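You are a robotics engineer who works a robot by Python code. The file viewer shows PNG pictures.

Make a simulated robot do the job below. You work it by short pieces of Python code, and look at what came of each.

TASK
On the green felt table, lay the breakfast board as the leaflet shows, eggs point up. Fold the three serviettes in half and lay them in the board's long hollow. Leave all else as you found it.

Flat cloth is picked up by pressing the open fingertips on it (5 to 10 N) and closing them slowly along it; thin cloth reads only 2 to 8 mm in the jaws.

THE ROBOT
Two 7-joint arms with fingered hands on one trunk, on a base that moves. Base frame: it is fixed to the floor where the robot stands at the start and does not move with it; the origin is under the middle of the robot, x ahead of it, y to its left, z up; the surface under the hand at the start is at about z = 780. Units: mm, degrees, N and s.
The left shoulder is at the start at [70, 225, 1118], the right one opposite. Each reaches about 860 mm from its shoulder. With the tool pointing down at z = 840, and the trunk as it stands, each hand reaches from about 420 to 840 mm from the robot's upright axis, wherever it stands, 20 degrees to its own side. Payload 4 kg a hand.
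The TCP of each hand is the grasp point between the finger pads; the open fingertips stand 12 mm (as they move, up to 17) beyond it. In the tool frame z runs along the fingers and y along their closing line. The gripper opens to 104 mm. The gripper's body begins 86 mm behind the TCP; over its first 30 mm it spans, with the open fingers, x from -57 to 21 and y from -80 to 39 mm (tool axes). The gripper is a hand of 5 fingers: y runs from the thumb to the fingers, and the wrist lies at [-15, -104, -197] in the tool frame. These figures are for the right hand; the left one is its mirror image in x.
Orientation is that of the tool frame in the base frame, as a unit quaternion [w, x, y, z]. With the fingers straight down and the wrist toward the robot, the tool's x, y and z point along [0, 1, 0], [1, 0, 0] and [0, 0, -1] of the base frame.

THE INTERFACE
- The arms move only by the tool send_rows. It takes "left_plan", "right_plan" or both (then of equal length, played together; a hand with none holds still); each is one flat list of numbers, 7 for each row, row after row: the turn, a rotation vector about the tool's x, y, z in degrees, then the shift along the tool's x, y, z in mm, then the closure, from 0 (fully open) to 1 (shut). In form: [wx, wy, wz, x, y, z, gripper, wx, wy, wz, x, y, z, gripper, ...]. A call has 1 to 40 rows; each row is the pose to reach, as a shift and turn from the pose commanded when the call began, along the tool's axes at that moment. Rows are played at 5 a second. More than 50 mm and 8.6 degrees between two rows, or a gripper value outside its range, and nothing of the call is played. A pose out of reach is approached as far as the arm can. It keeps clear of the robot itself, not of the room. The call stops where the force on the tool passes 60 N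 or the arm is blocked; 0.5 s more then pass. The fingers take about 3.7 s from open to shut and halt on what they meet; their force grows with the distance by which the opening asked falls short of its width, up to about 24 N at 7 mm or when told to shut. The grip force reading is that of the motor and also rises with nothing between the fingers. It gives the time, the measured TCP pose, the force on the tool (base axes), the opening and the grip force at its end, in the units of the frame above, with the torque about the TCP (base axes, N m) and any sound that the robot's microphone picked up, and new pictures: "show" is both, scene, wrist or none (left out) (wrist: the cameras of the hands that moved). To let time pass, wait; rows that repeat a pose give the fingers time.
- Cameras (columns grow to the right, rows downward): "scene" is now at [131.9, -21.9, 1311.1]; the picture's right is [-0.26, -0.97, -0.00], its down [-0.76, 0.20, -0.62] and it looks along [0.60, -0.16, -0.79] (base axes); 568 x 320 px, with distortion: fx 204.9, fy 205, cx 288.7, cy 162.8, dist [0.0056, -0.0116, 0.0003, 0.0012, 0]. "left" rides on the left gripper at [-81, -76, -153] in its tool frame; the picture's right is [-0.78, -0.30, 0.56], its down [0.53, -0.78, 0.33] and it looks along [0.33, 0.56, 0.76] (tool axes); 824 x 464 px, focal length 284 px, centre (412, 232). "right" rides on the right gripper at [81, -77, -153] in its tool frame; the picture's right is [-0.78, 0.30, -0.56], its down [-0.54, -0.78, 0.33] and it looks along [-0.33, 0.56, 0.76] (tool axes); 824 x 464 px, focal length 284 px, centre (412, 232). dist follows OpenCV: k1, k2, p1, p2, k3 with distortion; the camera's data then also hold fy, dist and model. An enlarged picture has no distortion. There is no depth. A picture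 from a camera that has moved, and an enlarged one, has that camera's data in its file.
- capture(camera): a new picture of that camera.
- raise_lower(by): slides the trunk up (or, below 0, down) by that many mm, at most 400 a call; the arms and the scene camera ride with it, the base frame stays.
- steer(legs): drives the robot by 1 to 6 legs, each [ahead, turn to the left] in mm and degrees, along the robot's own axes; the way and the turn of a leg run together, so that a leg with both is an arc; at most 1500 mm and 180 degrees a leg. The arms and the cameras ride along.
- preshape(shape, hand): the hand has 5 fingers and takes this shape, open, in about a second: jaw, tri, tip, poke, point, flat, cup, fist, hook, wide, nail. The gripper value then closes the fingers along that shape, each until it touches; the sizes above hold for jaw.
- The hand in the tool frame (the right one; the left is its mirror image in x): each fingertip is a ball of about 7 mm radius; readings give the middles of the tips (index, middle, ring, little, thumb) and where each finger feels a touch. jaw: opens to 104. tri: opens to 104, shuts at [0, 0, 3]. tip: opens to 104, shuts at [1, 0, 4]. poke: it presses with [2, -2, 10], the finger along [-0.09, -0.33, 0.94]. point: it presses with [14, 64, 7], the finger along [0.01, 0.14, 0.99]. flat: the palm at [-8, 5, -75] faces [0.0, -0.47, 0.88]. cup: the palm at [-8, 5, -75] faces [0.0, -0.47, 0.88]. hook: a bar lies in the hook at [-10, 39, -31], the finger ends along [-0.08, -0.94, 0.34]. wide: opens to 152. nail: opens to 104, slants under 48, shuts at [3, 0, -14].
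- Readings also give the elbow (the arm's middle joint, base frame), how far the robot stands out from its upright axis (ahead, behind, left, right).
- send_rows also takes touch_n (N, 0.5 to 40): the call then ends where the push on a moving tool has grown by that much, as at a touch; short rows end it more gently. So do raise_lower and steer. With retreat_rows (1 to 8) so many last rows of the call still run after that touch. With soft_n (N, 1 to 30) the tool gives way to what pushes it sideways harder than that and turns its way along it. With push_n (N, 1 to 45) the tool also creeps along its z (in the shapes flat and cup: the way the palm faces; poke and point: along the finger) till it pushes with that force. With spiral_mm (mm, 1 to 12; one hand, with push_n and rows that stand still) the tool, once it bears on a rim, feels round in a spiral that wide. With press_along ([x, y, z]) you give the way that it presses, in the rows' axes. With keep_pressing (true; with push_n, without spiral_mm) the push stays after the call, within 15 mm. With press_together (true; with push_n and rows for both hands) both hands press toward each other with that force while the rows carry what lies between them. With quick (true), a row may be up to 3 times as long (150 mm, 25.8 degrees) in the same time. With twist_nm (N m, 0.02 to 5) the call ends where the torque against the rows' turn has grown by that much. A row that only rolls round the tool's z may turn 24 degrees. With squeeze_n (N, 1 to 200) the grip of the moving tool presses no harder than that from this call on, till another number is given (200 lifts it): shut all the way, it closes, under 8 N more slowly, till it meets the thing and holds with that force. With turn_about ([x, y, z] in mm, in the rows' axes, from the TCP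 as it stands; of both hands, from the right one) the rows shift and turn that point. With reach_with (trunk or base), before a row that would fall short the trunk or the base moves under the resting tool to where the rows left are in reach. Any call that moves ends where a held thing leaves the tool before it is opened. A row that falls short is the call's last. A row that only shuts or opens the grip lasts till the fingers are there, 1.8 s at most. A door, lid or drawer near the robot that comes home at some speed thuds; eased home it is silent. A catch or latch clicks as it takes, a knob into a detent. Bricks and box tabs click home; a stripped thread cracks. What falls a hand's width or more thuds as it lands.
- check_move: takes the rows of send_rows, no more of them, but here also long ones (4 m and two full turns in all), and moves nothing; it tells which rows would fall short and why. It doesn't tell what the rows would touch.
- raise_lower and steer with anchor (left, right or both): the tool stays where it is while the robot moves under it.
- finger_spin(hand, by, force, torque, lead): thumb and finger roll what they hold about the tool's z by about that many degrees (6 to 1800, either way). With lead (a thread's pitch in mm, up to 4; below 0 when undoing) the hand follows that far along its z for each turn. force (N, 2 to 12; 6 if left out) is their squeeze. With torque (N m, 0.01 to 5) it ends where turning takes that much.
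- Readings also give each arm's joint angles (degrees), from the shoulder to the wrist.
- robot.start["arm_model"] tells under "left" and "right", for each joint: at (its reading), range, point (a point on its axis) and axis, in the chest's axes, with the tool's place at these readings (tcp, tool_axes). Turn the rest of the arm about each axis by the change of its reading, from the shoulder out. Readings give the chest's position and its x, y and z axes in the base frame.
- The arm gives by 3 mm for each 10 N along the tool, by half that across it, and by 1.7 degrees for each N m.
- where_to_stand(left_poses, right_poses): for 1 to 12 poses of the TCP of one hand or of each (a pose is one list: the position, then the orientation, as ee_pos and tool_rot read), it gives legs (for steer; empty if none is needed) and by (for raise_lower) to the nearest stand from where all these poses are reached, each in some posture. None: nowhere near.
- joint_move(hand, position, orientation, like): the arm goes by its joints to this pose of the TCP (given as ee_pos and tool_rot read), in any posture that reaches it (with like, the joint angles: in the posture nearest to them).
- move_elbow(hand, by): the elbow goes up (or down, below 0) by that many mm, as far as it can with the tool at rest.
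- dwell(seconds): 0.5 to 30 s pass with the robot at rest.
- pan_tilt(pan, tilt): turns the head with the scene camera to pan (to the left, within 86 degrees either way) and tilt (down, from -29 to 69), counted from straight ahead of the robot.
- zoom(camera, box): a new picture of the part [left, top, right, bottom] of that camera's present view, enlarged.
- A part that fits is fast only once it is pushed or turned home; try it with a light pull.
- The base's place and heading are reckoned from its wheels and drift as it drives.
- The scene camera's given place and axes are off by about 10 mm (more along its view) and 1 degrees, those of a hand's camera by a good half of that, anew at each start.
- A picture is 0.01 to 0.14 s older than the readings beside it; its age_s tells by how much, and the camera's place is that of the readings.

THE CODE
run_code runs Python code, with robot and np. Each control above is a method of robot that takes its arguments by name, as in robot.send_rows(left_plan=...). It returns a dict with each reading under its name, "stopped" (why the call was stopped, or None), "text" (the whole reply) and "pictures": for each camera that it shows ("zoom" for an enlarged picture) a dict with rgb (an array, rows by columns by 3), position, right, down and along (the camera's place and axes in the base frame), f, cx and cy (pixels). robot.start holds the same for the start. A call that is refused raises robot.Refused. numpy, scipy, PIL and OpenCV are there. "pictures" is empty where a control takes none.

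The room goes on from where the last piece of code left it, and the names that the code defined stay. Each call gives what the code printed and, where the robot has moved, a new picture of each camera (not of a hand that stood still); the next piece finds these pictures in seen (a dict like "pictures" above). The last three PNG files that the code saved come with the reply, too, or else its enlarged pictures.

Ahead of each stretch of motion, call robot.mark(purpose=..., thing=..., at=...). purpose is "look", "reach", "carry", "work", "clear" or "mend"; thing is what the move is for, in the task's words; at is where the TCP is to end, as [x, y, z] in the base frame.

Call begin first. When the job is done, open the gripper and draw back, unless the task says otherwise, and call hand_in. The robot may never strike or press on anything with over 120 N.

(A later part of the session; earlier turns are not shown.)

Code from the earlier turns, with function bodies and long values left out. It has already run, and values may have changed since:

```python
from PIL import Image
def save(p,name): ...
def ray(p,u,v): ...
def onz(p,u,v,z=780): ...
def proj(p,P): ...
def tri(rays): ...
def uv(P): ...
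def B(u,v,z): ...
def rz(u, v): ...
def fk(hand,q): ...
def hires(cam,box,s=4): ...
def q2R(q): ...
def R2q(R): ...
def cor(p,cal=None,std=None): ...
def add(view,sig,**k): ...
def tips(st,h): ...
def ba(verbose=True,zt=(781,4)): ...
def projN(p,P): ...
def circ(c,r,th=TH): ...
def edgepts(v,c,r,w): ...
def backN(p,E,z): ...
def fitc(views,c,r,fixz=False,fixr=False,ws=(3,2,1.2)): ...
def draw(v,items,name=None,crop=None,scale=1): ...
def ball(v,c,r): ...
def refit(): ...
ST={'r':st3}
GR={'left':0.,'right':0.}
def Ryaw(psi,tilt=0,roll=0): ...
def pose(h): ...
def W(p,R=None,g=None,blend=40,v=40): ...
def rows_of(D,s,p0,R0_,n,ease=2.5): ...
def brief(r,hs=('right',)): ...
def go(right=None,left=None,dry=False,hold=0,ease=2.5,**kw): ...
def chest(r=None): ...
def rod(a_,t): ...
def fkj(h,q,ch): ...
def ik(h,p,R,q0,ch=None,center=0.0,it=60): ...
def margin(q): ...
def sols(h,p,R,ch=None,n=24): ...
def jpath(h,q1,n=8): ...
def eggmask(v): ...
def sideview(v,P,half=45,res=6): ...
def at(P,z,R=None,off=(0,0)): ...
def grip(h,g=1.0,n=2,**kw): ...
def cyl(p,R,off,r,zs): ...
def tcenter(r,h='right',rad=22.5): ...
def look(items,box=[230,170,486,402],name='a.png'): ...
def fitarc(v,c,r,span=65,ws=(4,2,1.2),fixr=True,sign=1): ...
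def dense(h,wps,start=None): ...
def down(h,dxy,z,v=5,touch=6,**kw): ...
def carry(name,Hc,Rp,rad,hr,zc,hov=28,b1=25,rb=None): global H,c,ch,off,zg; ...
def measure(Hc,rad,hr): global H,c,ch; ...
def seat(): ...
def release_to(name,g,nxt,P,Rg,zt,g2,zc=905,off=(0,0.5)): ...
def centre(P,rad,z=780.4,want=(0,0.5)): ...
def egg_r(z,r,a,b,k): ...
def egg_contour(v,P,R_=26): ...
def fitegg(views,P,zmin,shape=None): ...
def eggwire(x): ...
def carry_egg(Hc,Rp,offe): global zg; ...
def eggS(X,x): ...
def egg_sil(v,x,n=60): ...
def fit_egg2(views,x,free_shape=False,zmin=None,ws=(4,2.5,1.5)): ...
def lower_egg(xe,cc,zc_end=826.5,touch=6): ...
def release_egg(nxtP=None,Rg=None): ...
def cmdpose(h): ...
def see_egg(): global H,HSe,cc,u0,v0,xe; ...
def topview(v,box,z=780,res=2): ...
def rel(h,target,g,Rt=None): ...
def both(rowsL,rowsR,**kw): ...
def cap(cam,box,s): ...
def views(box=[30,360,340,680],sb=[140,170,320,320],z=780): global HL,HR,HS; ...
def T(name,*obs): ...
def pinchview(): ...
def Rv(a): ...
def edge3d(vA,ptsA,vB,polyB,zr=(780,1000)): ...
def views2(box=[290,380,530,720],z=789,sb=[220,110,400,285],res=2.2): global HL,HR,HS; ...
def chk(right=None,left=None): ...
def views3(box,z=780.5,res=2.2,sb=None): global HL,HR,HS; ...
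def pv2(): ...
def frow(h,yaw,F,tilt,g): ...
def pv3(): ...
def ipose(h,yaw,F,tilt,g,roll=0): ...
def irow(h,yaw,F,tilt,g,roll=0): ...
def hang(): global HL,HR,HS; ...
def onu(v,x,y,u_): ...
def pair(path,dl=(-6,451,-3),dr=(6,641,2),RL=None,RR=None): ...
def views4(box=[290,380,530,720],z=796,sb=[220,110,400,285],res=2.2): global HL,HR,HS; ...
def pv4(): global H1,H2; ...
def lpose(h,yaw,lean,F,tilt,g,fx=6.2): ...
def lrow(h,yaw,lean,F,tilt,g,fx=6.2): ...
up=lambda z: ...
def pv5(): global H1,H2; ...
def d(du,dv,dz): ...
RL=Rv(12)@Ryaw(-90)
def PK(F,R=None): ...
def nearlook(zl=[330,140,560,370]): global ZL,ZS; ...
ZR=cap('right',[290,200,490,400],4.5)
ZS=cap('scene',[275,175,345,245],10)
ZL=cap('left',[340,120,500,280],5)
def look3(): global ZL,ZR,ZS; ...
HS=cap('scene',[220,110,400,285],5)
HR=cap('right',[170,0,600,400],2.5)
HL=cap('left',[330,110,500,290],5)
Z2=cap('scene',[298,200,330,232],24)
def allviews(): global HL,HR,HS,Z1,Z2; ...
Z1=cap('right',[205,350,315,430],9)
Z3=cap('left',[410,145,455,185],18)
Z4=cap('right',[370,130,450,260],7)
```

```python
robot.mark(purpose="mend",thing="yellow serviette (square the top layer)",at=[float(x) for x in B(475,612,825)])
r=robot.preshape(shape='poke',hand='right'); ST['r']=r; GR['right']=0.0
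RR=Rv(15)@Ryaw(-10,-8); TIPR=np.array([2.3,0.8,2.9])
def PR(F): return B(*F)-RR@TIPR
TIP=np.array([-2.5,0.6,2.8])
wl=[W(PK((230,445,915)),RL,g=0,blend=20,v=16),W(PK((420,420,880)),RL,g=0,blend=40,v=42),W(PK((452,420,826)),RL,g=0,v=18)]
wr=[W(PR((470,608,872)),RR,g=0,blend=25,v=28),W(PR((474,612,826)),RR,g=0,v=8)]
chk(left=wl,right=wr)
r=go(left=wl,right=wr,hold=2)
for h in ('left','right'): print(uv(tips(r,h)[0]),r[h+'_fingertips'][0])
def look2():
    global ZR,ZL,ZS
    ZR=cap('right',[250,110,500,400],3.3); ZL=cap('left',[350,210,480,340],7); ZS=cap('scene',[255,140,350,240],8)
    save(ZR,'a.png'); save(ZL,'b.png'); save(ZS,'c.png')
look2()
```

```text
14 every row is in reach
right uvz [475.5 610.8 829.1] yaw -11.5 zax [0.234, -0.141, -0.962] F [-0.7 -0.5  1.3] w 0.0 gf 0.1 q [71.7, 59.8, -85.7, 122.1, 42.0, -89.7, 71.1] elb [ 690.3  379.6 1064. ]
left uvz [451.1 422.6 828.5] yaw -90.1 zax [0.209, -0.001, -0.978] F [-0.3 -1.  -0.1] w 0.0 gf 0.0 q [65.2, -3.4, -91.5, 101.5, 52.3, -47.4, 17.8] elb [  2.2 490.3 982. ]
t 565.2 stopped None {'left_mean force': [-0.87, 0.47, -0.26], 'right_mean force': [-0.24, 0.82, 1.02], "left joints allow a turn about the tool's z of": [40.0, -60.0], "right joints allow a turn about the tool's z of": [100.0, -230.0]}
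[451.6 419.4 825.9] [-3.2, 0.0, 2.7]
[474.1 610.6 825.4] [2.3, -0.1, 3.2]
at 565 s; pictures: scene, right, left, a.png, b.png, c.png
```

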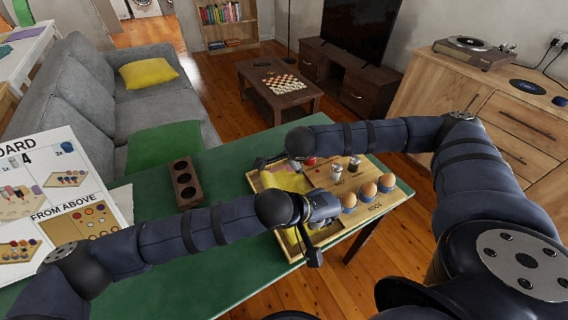

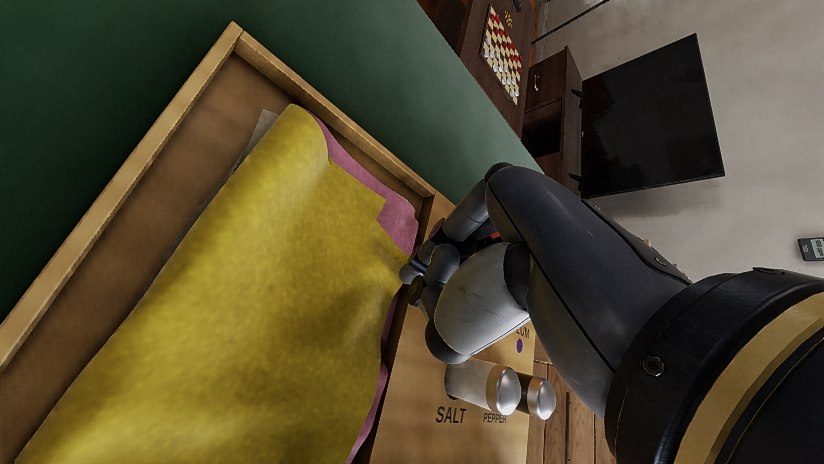

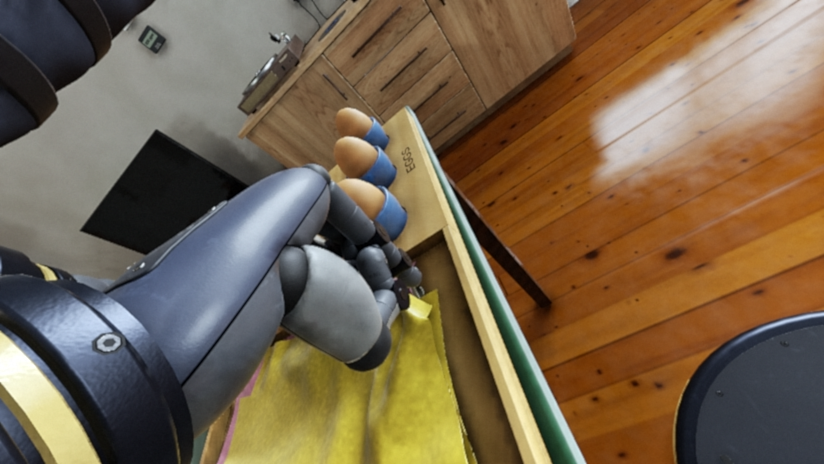

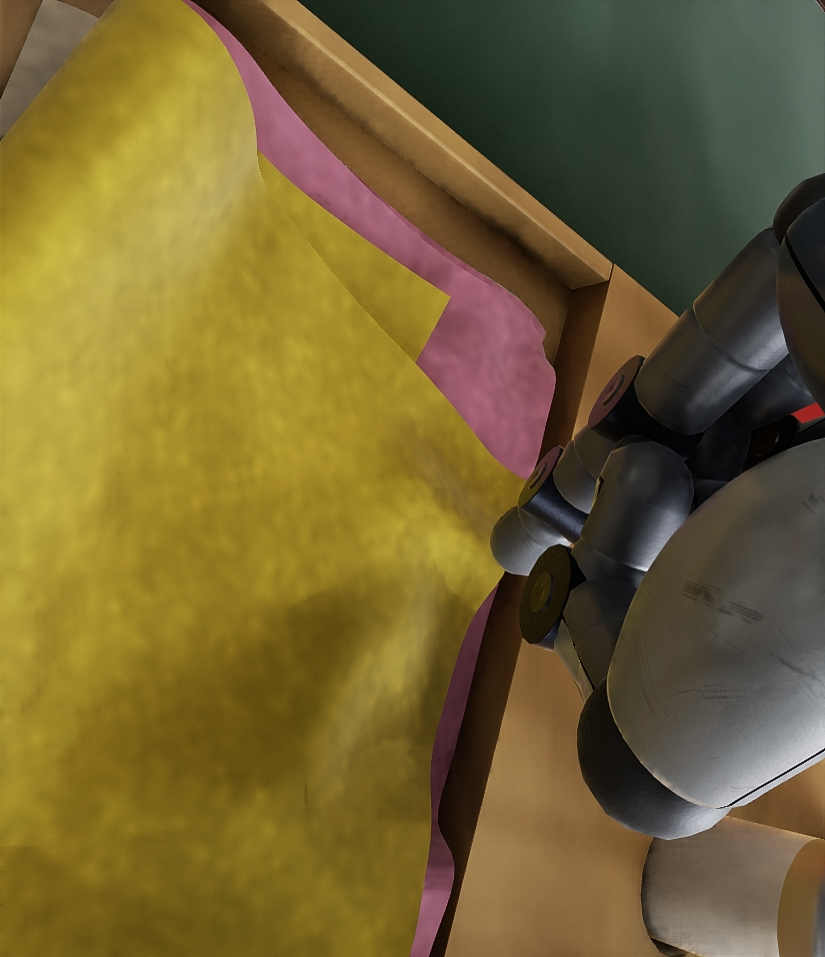

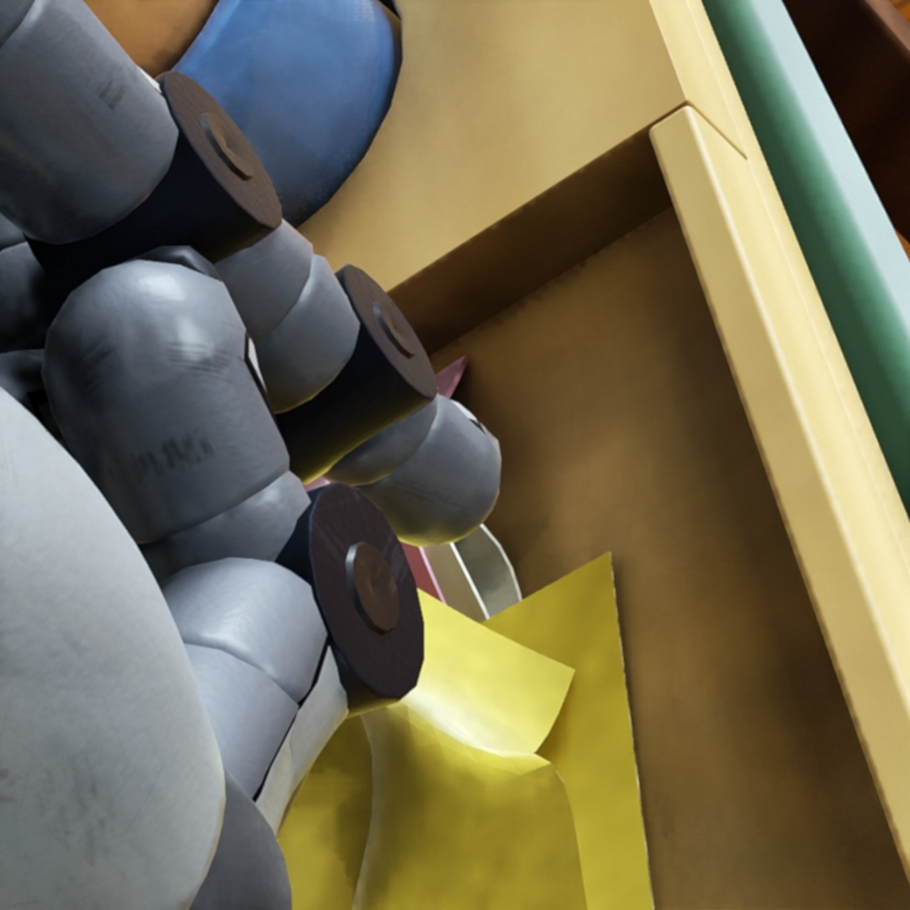

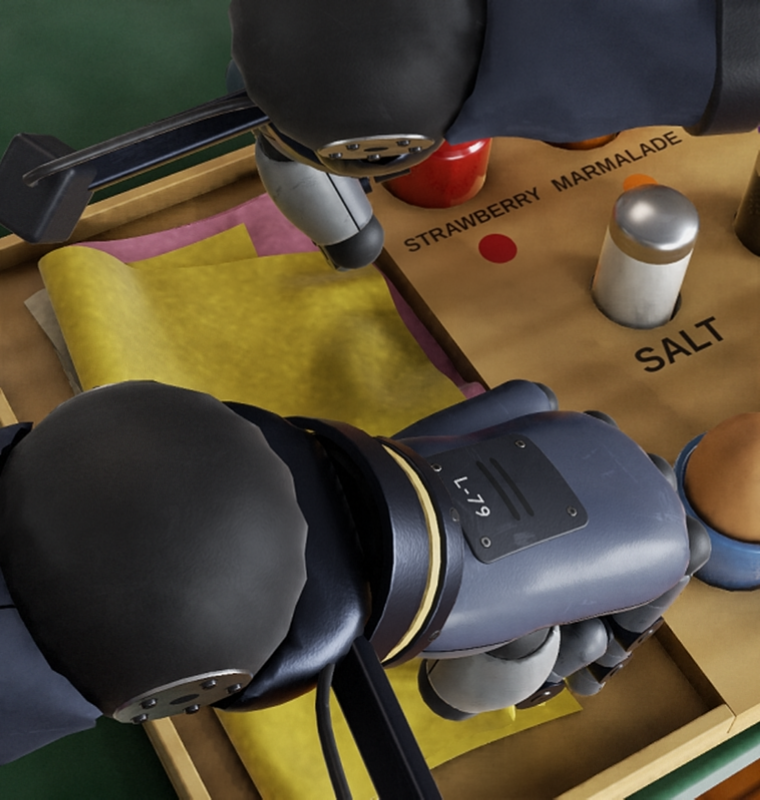

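```python
T('tip',(ZL,575,668),(Z2,532,526))
for z in (794,797,800): print(z,'tip',uv(onz(cor(ZL),575,668,z)),'bottom corner',uv(onz(cor(ZL),610,552,z)))
T('near pleat',(ZL,550,762),(Z1,224,572))
T('crest',(ZL,400,705),(Z1,612,383))
print('far bottom',uv(onz(cor(ZR),451,297,798)),'far edge pts',[uv(onz(cor(ZR),x,y,799)) for x,y in ((490,452),(528,479),(498,585),(470,630),(432,780))])
print('left tip ray',uv(onz(cor(ZL),437,478,825.9)), 'right tip ray',uv(onz(cor(ZR),522,542,825.4)))
```

```text
tip [446.1 425.9 797.1] [2.2 2.2]
794 tip [449.5 425.8 794. ] bottom corner [459.6 418.3 794. ]
797 tip [447.6 424.3 797. ] bottom corner [457.5 416.9 797. ]
800 tip [445.8 422.8 800. ] bottom corner [455.5 415.6 800. ]
near pleat [430.4 422.6 809.8] [1.7 1.7]
crest [448.4 440.3 805.2] [0.2 0.2]
far bottom [458.9 665.7 798. ] far edge pts [array([481.1, 635.7, 799. ]), array([494.7, 634.2, 799. ]), array([493.5, 607.4, 799. ]), array([488.6, 595.6, 799. ]), array([488.6, 563.5, 799. ])]
left tip ray [454.2 418.4 825.9] right tip ray [473.8 611.3 825.4]
at 565 s; pictures: none, as the robot has not moved
```

```python
for q in ((-52,25,-50),(-58,10,-75),(-58,41,-86),(-45,35,-60)):
    print(uv(PR((474,614,797.4))+RR@np.array(q,float)))
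r=go(left=[W(PK((448,424,816)),RL,g=0,blend=4,v=6),W(PK((444.5,432,811)),RL,g=0,blend=3,v=5),W(PK((444.5,432,796.1)),RL,g=0,v=4)],
     right=[W(PR((474,614,797.5)),RR,g=0,v=5)],hold=3)
for h in ('left','right'): print(uv(tips(r,h)[0]),r[h+'_fingertips'][0])
look2()
```

```text
[518.2 635.4 860. ]
[515.1 623.2 886.9]
[518.8 654.9 894.7]
[511.3 647.8 866.9]
right uvz [475.6 613.  801.1] yaw -11.7 zax [0.236, -0.142, -0.961] F [0.4 0.6 3. ] w 0.0 gf 0.1 q [68.5, 58.8, -87.0, 119.9, 38.4, -87.0, 72.3] elb [ 686.9  380.7 1052. ]
left uvz [442.9 434.4 799.4] yaw -90.1 zax [0.209, -0.001, -0.978] F [ 1.5 -0.4  1.7] w 0.0 gf 0.1 q [63.1, -1.5, -93.4, 99.2, 52.3, -43.7, 14.3] elb [ -9.1 486.2 970. ]
t 568.2 stopped None {'left_mean force': [-0.74, -1.34, 2.05], 'right_mean force': [0.8, -0.37, 2.11], "left joints allow a turn about the tool's z of": [40.0, -60.0], "right joints allow a turn about the tool's z of": [100.0, -230.0]}
[444.3 432.4 796.5] [-2.0, 0.8, 3.1]
[474.1 612.8 797.4] [2.3, -0.1, 3.2]
at 569 s; pictures: scene, right, left, a.png, b.png, c.png
```

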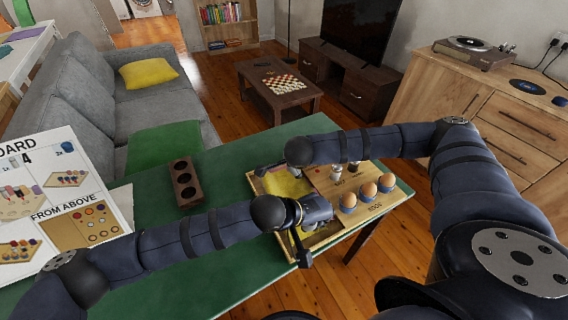

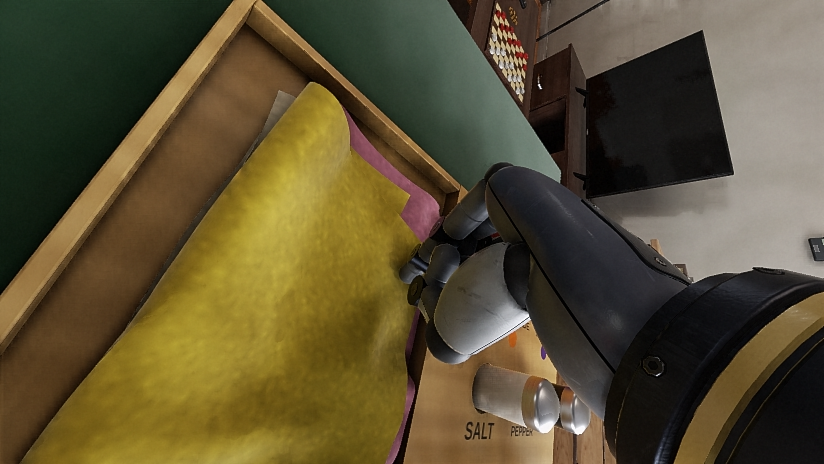

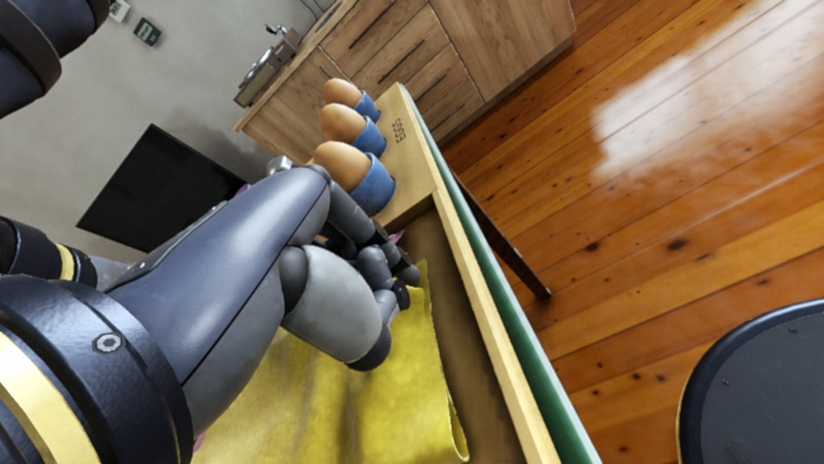

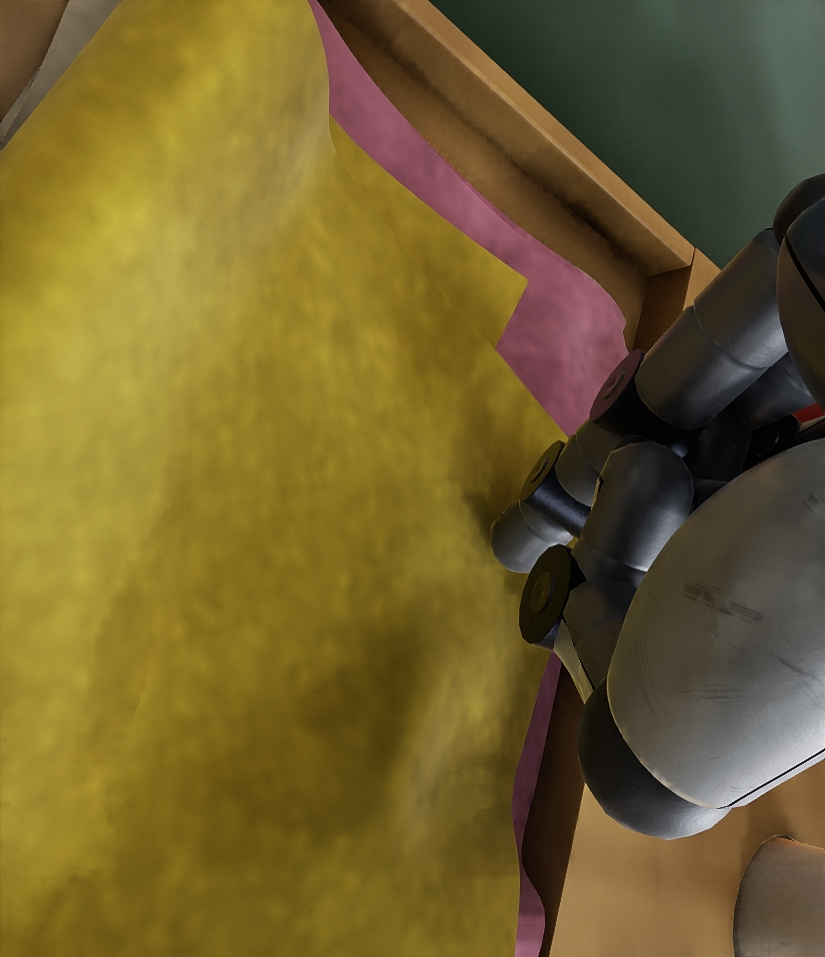

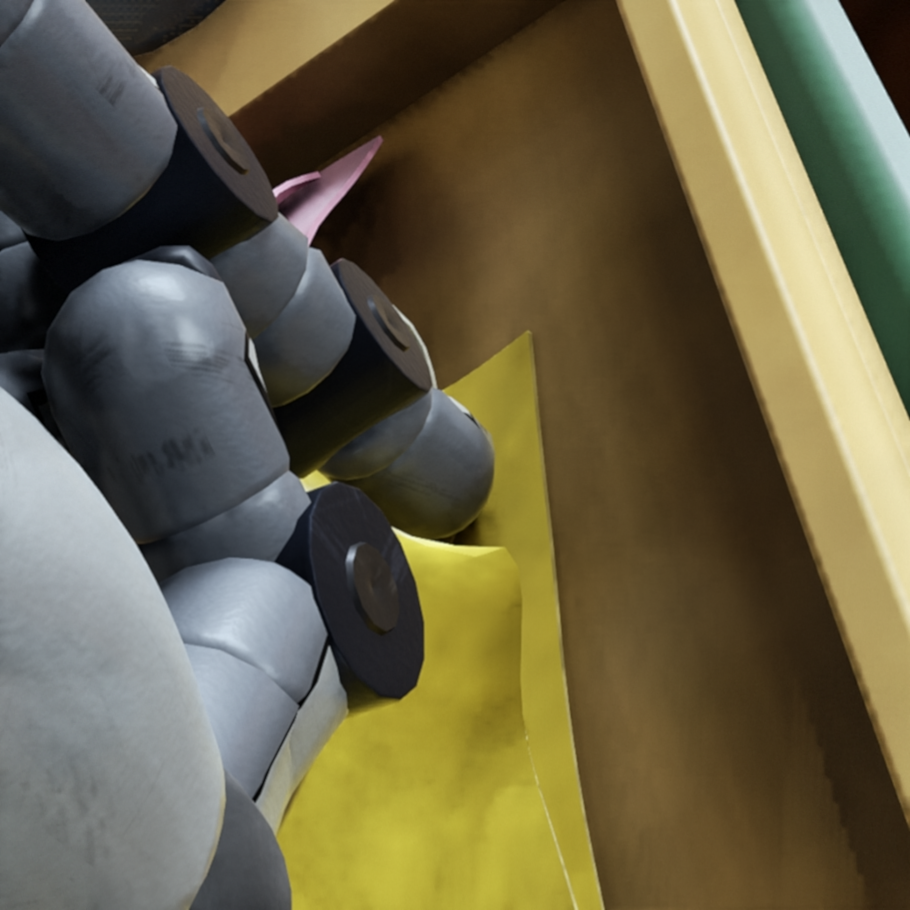

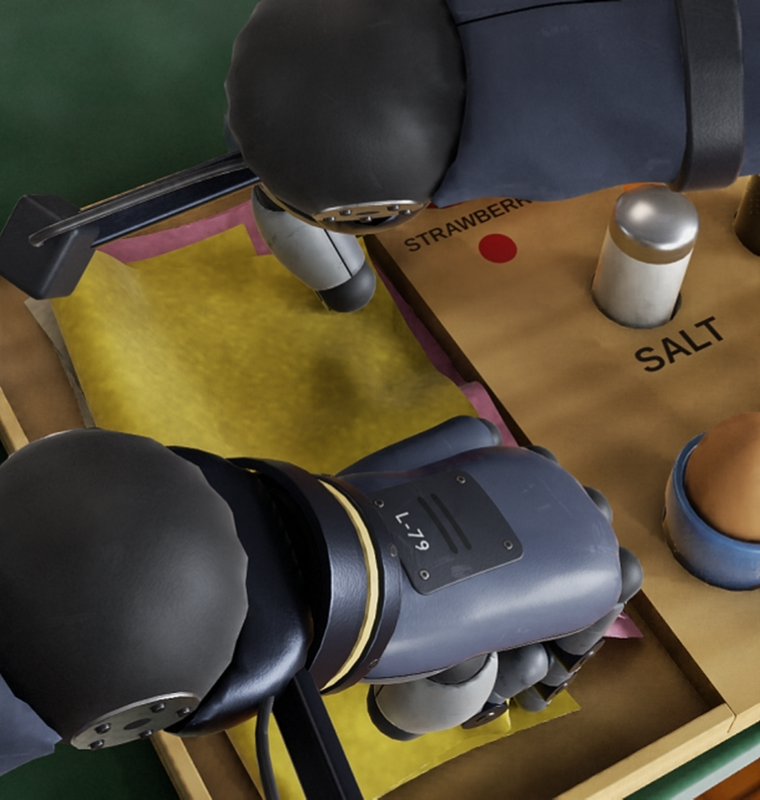

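```python
r=go(right=[W(PR((455,630,797.6)),RR,g=0,v=5)],hold=2)
for h in ('left','right'): print(uv(tips(r,h)[0]),r[h+'_fingertips'][0])
look2()
```

```text
right uvz [456.4 628.9 801. ] yaw -11.7 zax [0.232, -0.143, -0.962] F [ 0.5 -0.1 -1.3] w 0.0 gf 0.0 q [68.9, 54.3, -86.4, 116.6, 38.8, -88.5, 72.4] elb [ 670.3  400.1 1046. ]
t 571.2 stopped None {'left_mean force': [-0.77, -1.54, 2.24], 'right_mean force': [-0.53, -0.48, -1.03], "right joints allow a turn about the tool's z of": [110.0, -230.0]}
[444.3 433.  797.1] [-1.5, 0.9, 2.6]
[454.3 628.1 798. ] [2.6, -1.0, 2.5]
at 571 s; pictures: scene, right, a.png, b.png, c.png
```

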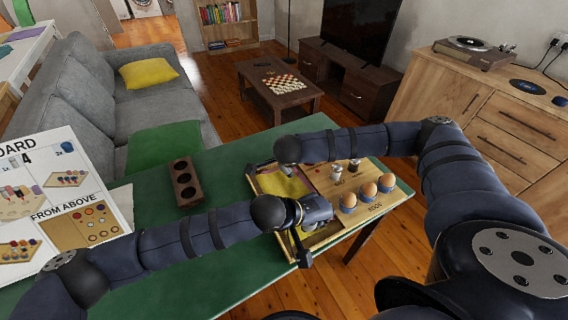

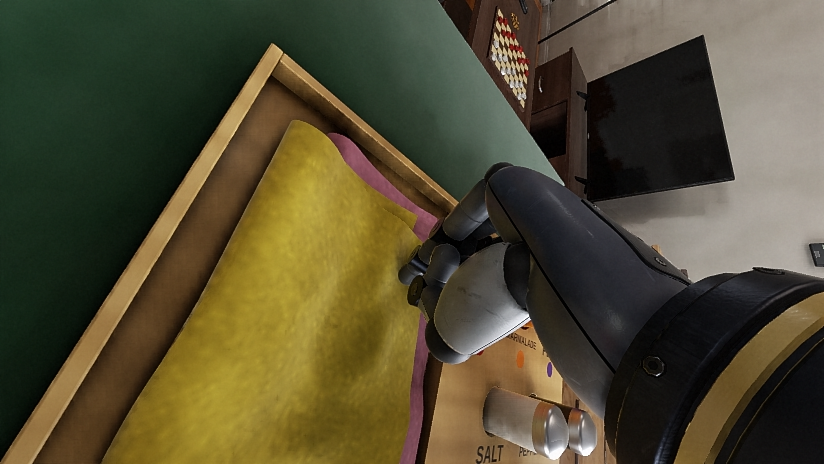

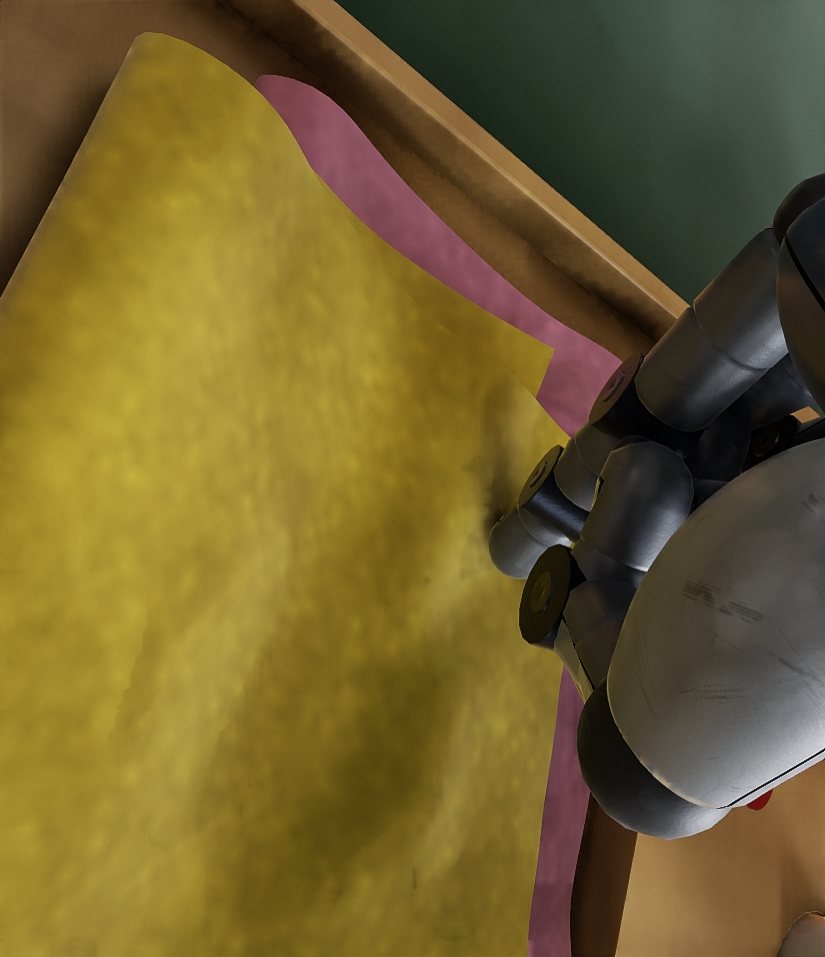

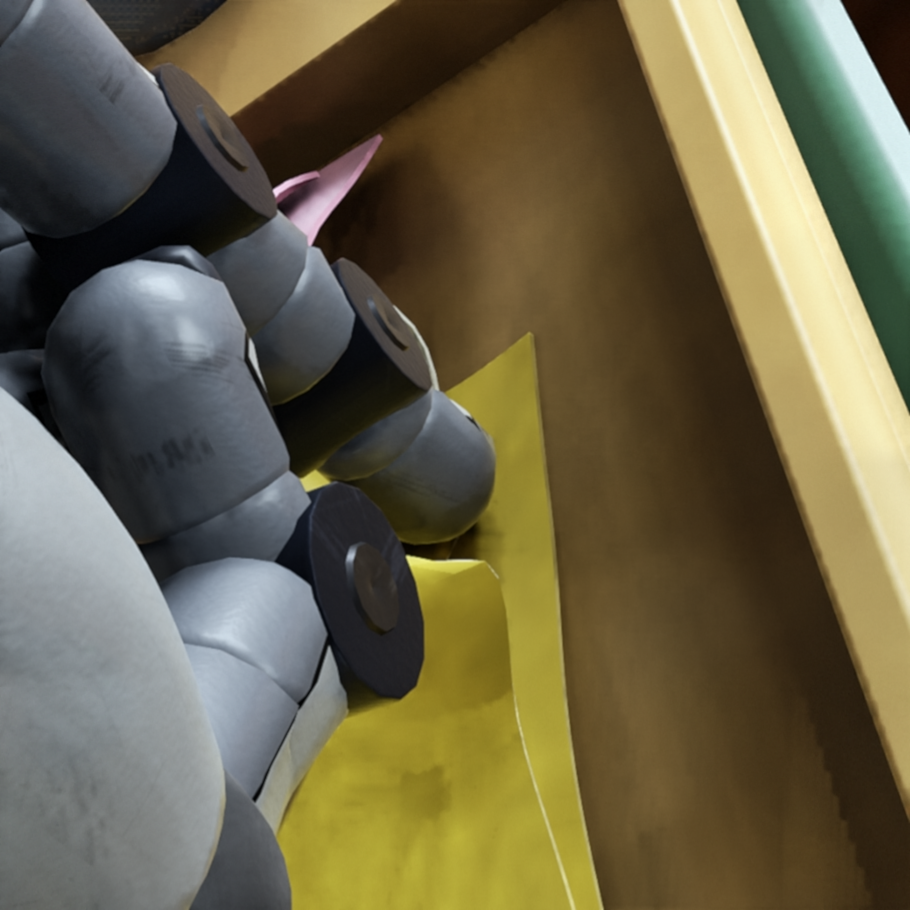

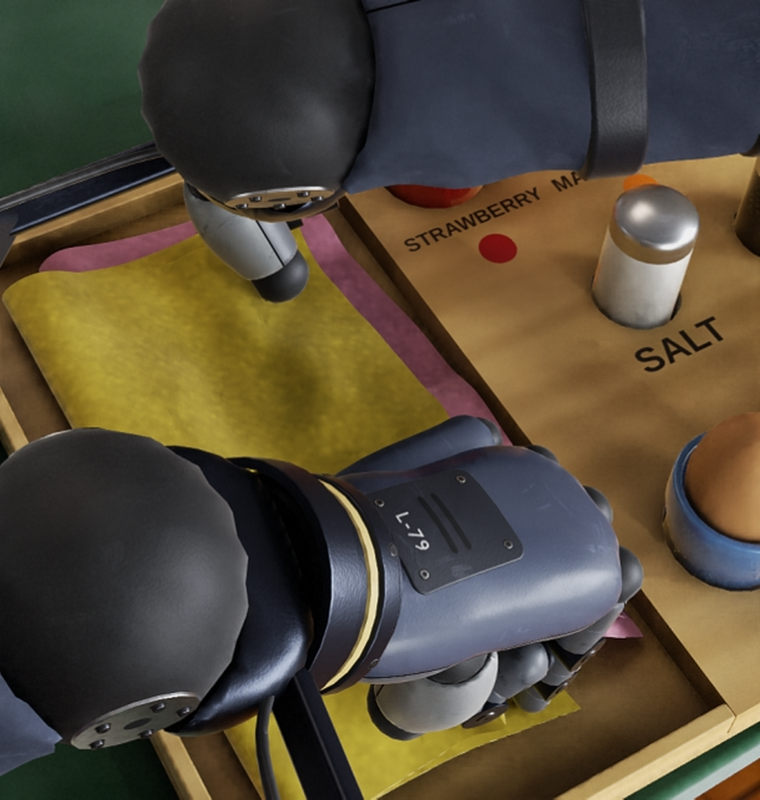

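```python
Image.fromarray(np.hstack([topview(v,[320,560,520,715],z=798,res=4) for v in (ZS,ZR)])).save('b.png')
print('far bottom',uv(onz(cor(ZR),553,348,798)),'top edge',[uv(onz(cor(ZR),x,y,799)) for x,y in ((538,399),(570,436),(563,665),(545,790))], 'fold',uv(onz(cor(ZR),135,38,800)))
```

```text
far bottom [449.6 671.1 798. ] top edge [array([448.1, 658.3, 799. ]), array([459.3, 654.7, 799. ]), array([471.9, 609.3, 799. ]), array([474.3, 585.6, 799. ])] fold [352.5 674.3 800. ]
at 571 s; pictures: b.png
```

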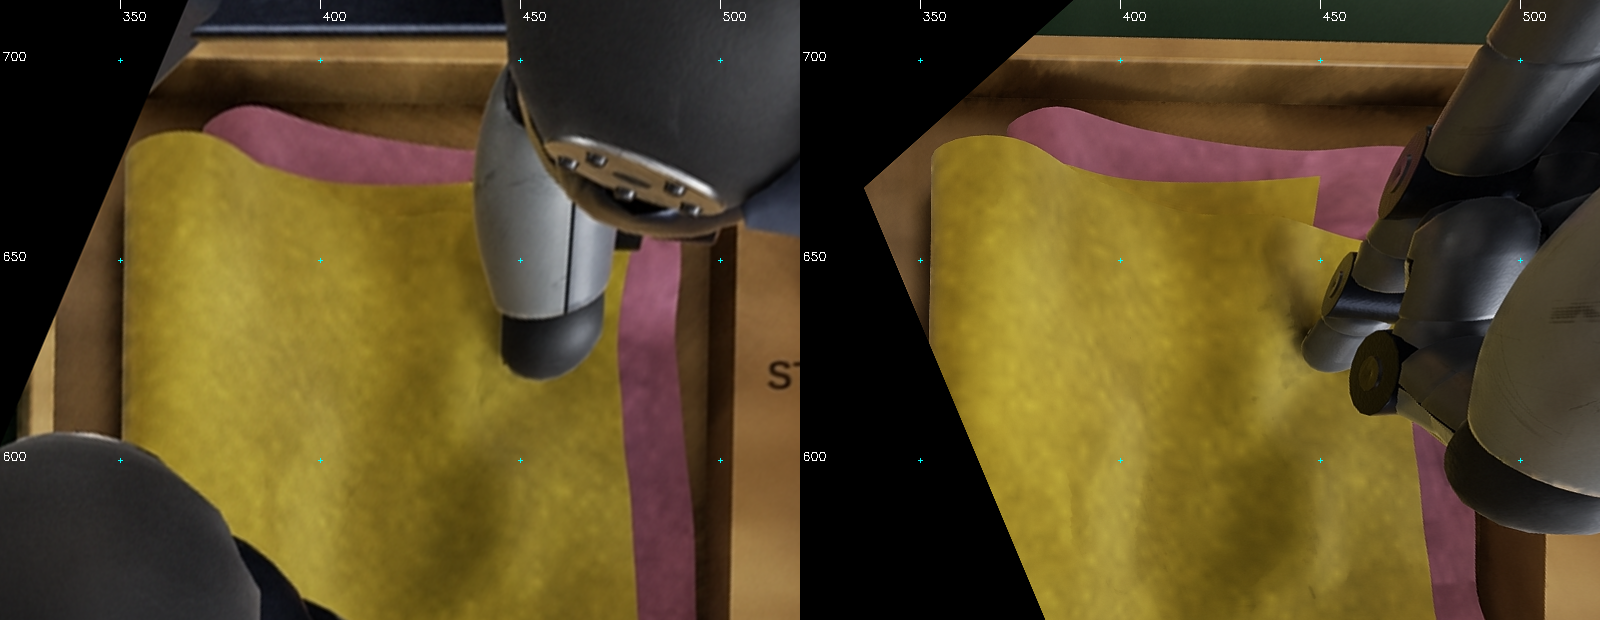

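```python
r=go(right=[W(PR((454,631,798.1)),RR,g=0,blend=0.5,v=3),W(PR((442,641,798.1)),RR,g=0,v=5)],hold=2)
for h in ('left','right'): print(uv(tips(r,h)[0]),r[h+'_fingertips'][0])
def look2():
    global ZR,ZL,ZS
    ZR=cap('right',[250,110,500,400],3.3); ZL=cap('left',[350,210,480,340],7); ZS=cap('scene',[240,140,350,240],8)
    save(ZR,'a.png'); save(ZL,'c.png'); Image.fromarray(np.hstack([topview(v,[320,560,520,715],z=798,res=4) for v in (ZS,ZR)])).save('b.png')
look2()
```

```text
right uvz [443.6 640.1 801.6] yaw -11.7 zax [0.235, -0.143, -0.961] F [-1.  -1.5  0.5] w 0.0 gf 0.1 q [70.8, 51.4, -87.8, 114.1, 39.7, -88.7, 73.0] elb [ 659.4  413.8 1047. ]
t 573.5 stopped None {'left_mean force': [-0.63, -1.19, 1.74], 'right_mean force': [-1.3, 1.32, 0.55], "right joints allow a turn about the tool's z of": [110.0, -220.0]}
[441.  431.4 796.9] [-3.2, -2.5, 1.8]
[442.  639.8 798.8] [2.2, -0.4, 2.4]
at 574 s; pictures: scene, right, a.png, c.png, b.png
```

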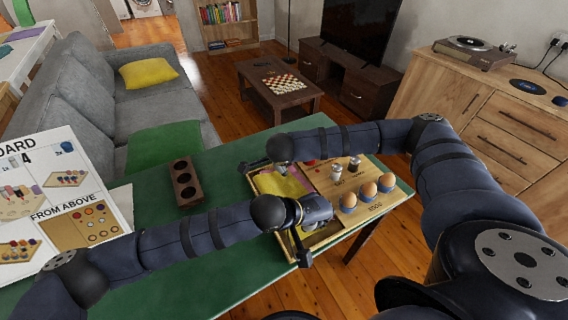

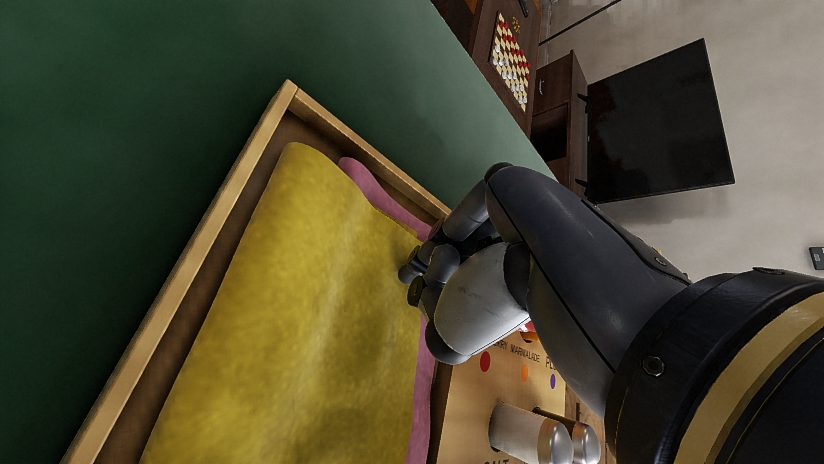

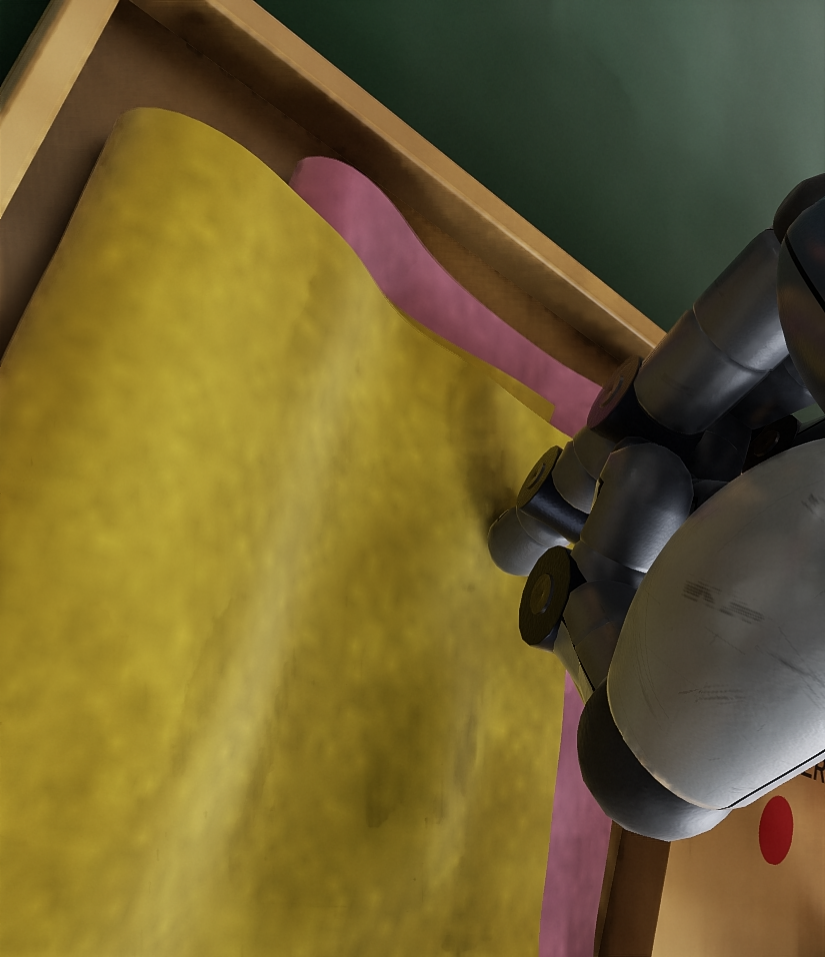

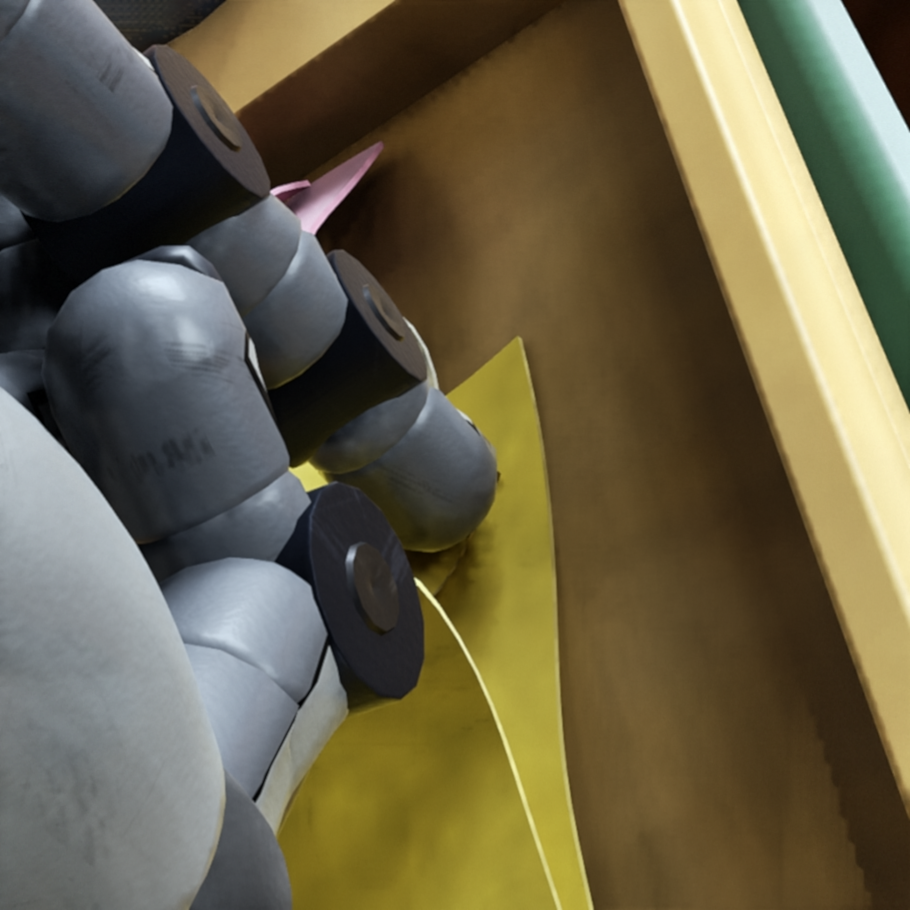

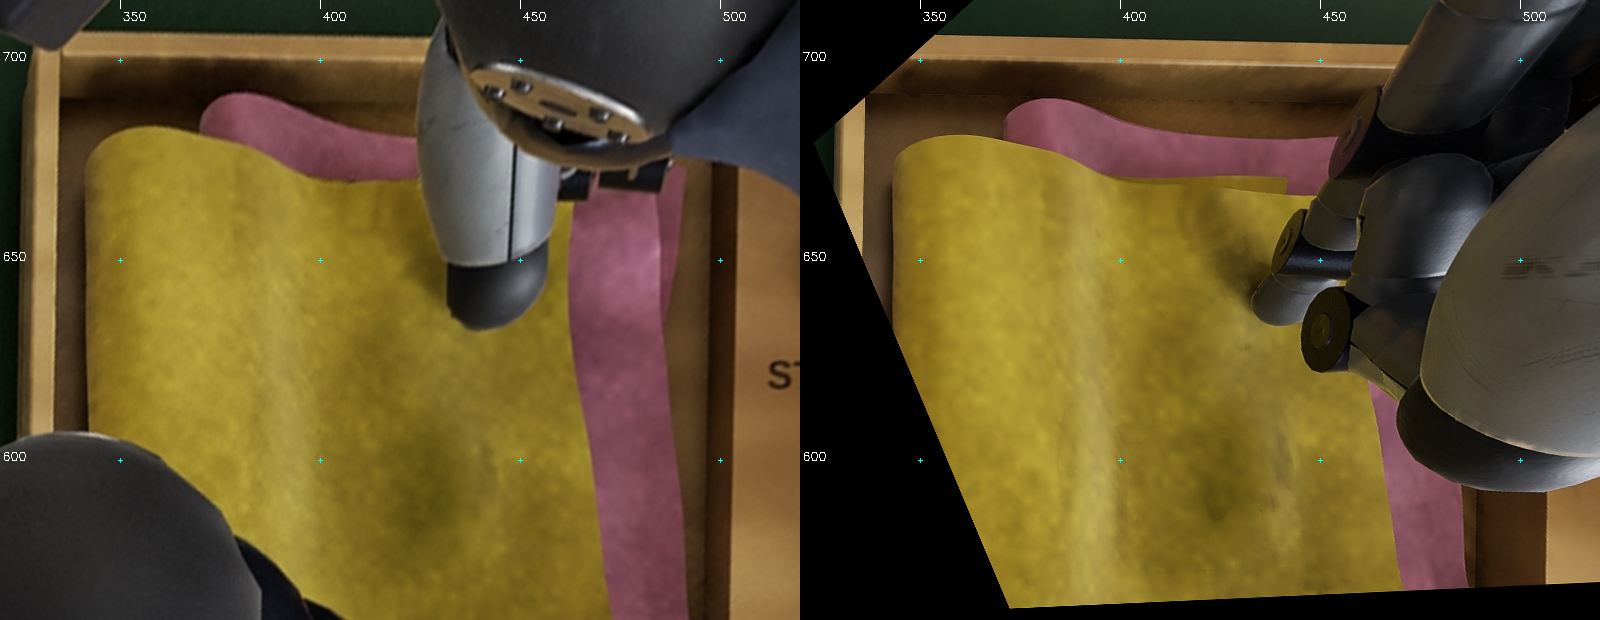

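```python
r=go(left=[W(PK((443,431,825)),RL,g=0,blend=12,v=10),W(PK((395,452,862)),RL,g=0,v=18)],hold=1)
nearlook([340,170,570,400])
HR=cap('right',[0,0,824,464],1)
```

```text
left uvz [393.6 454.7 864.7] yaw -90.1 zax [0.209, -0.003, -0.978] F [-0.5  0.3  0.2] w 0.0 gf 0.0 q [70.8, 6.9, -88.0, 109.0, 61.9, -47.6, 13.1] elb [ -57.2  503.3 1011.1]
t 576.5 stopped None {"left joints allow a turn about the tool's z of": [50.0, -90.0]}
at 577 s; pictures: scene, left, a.png, c.png, b.png
```

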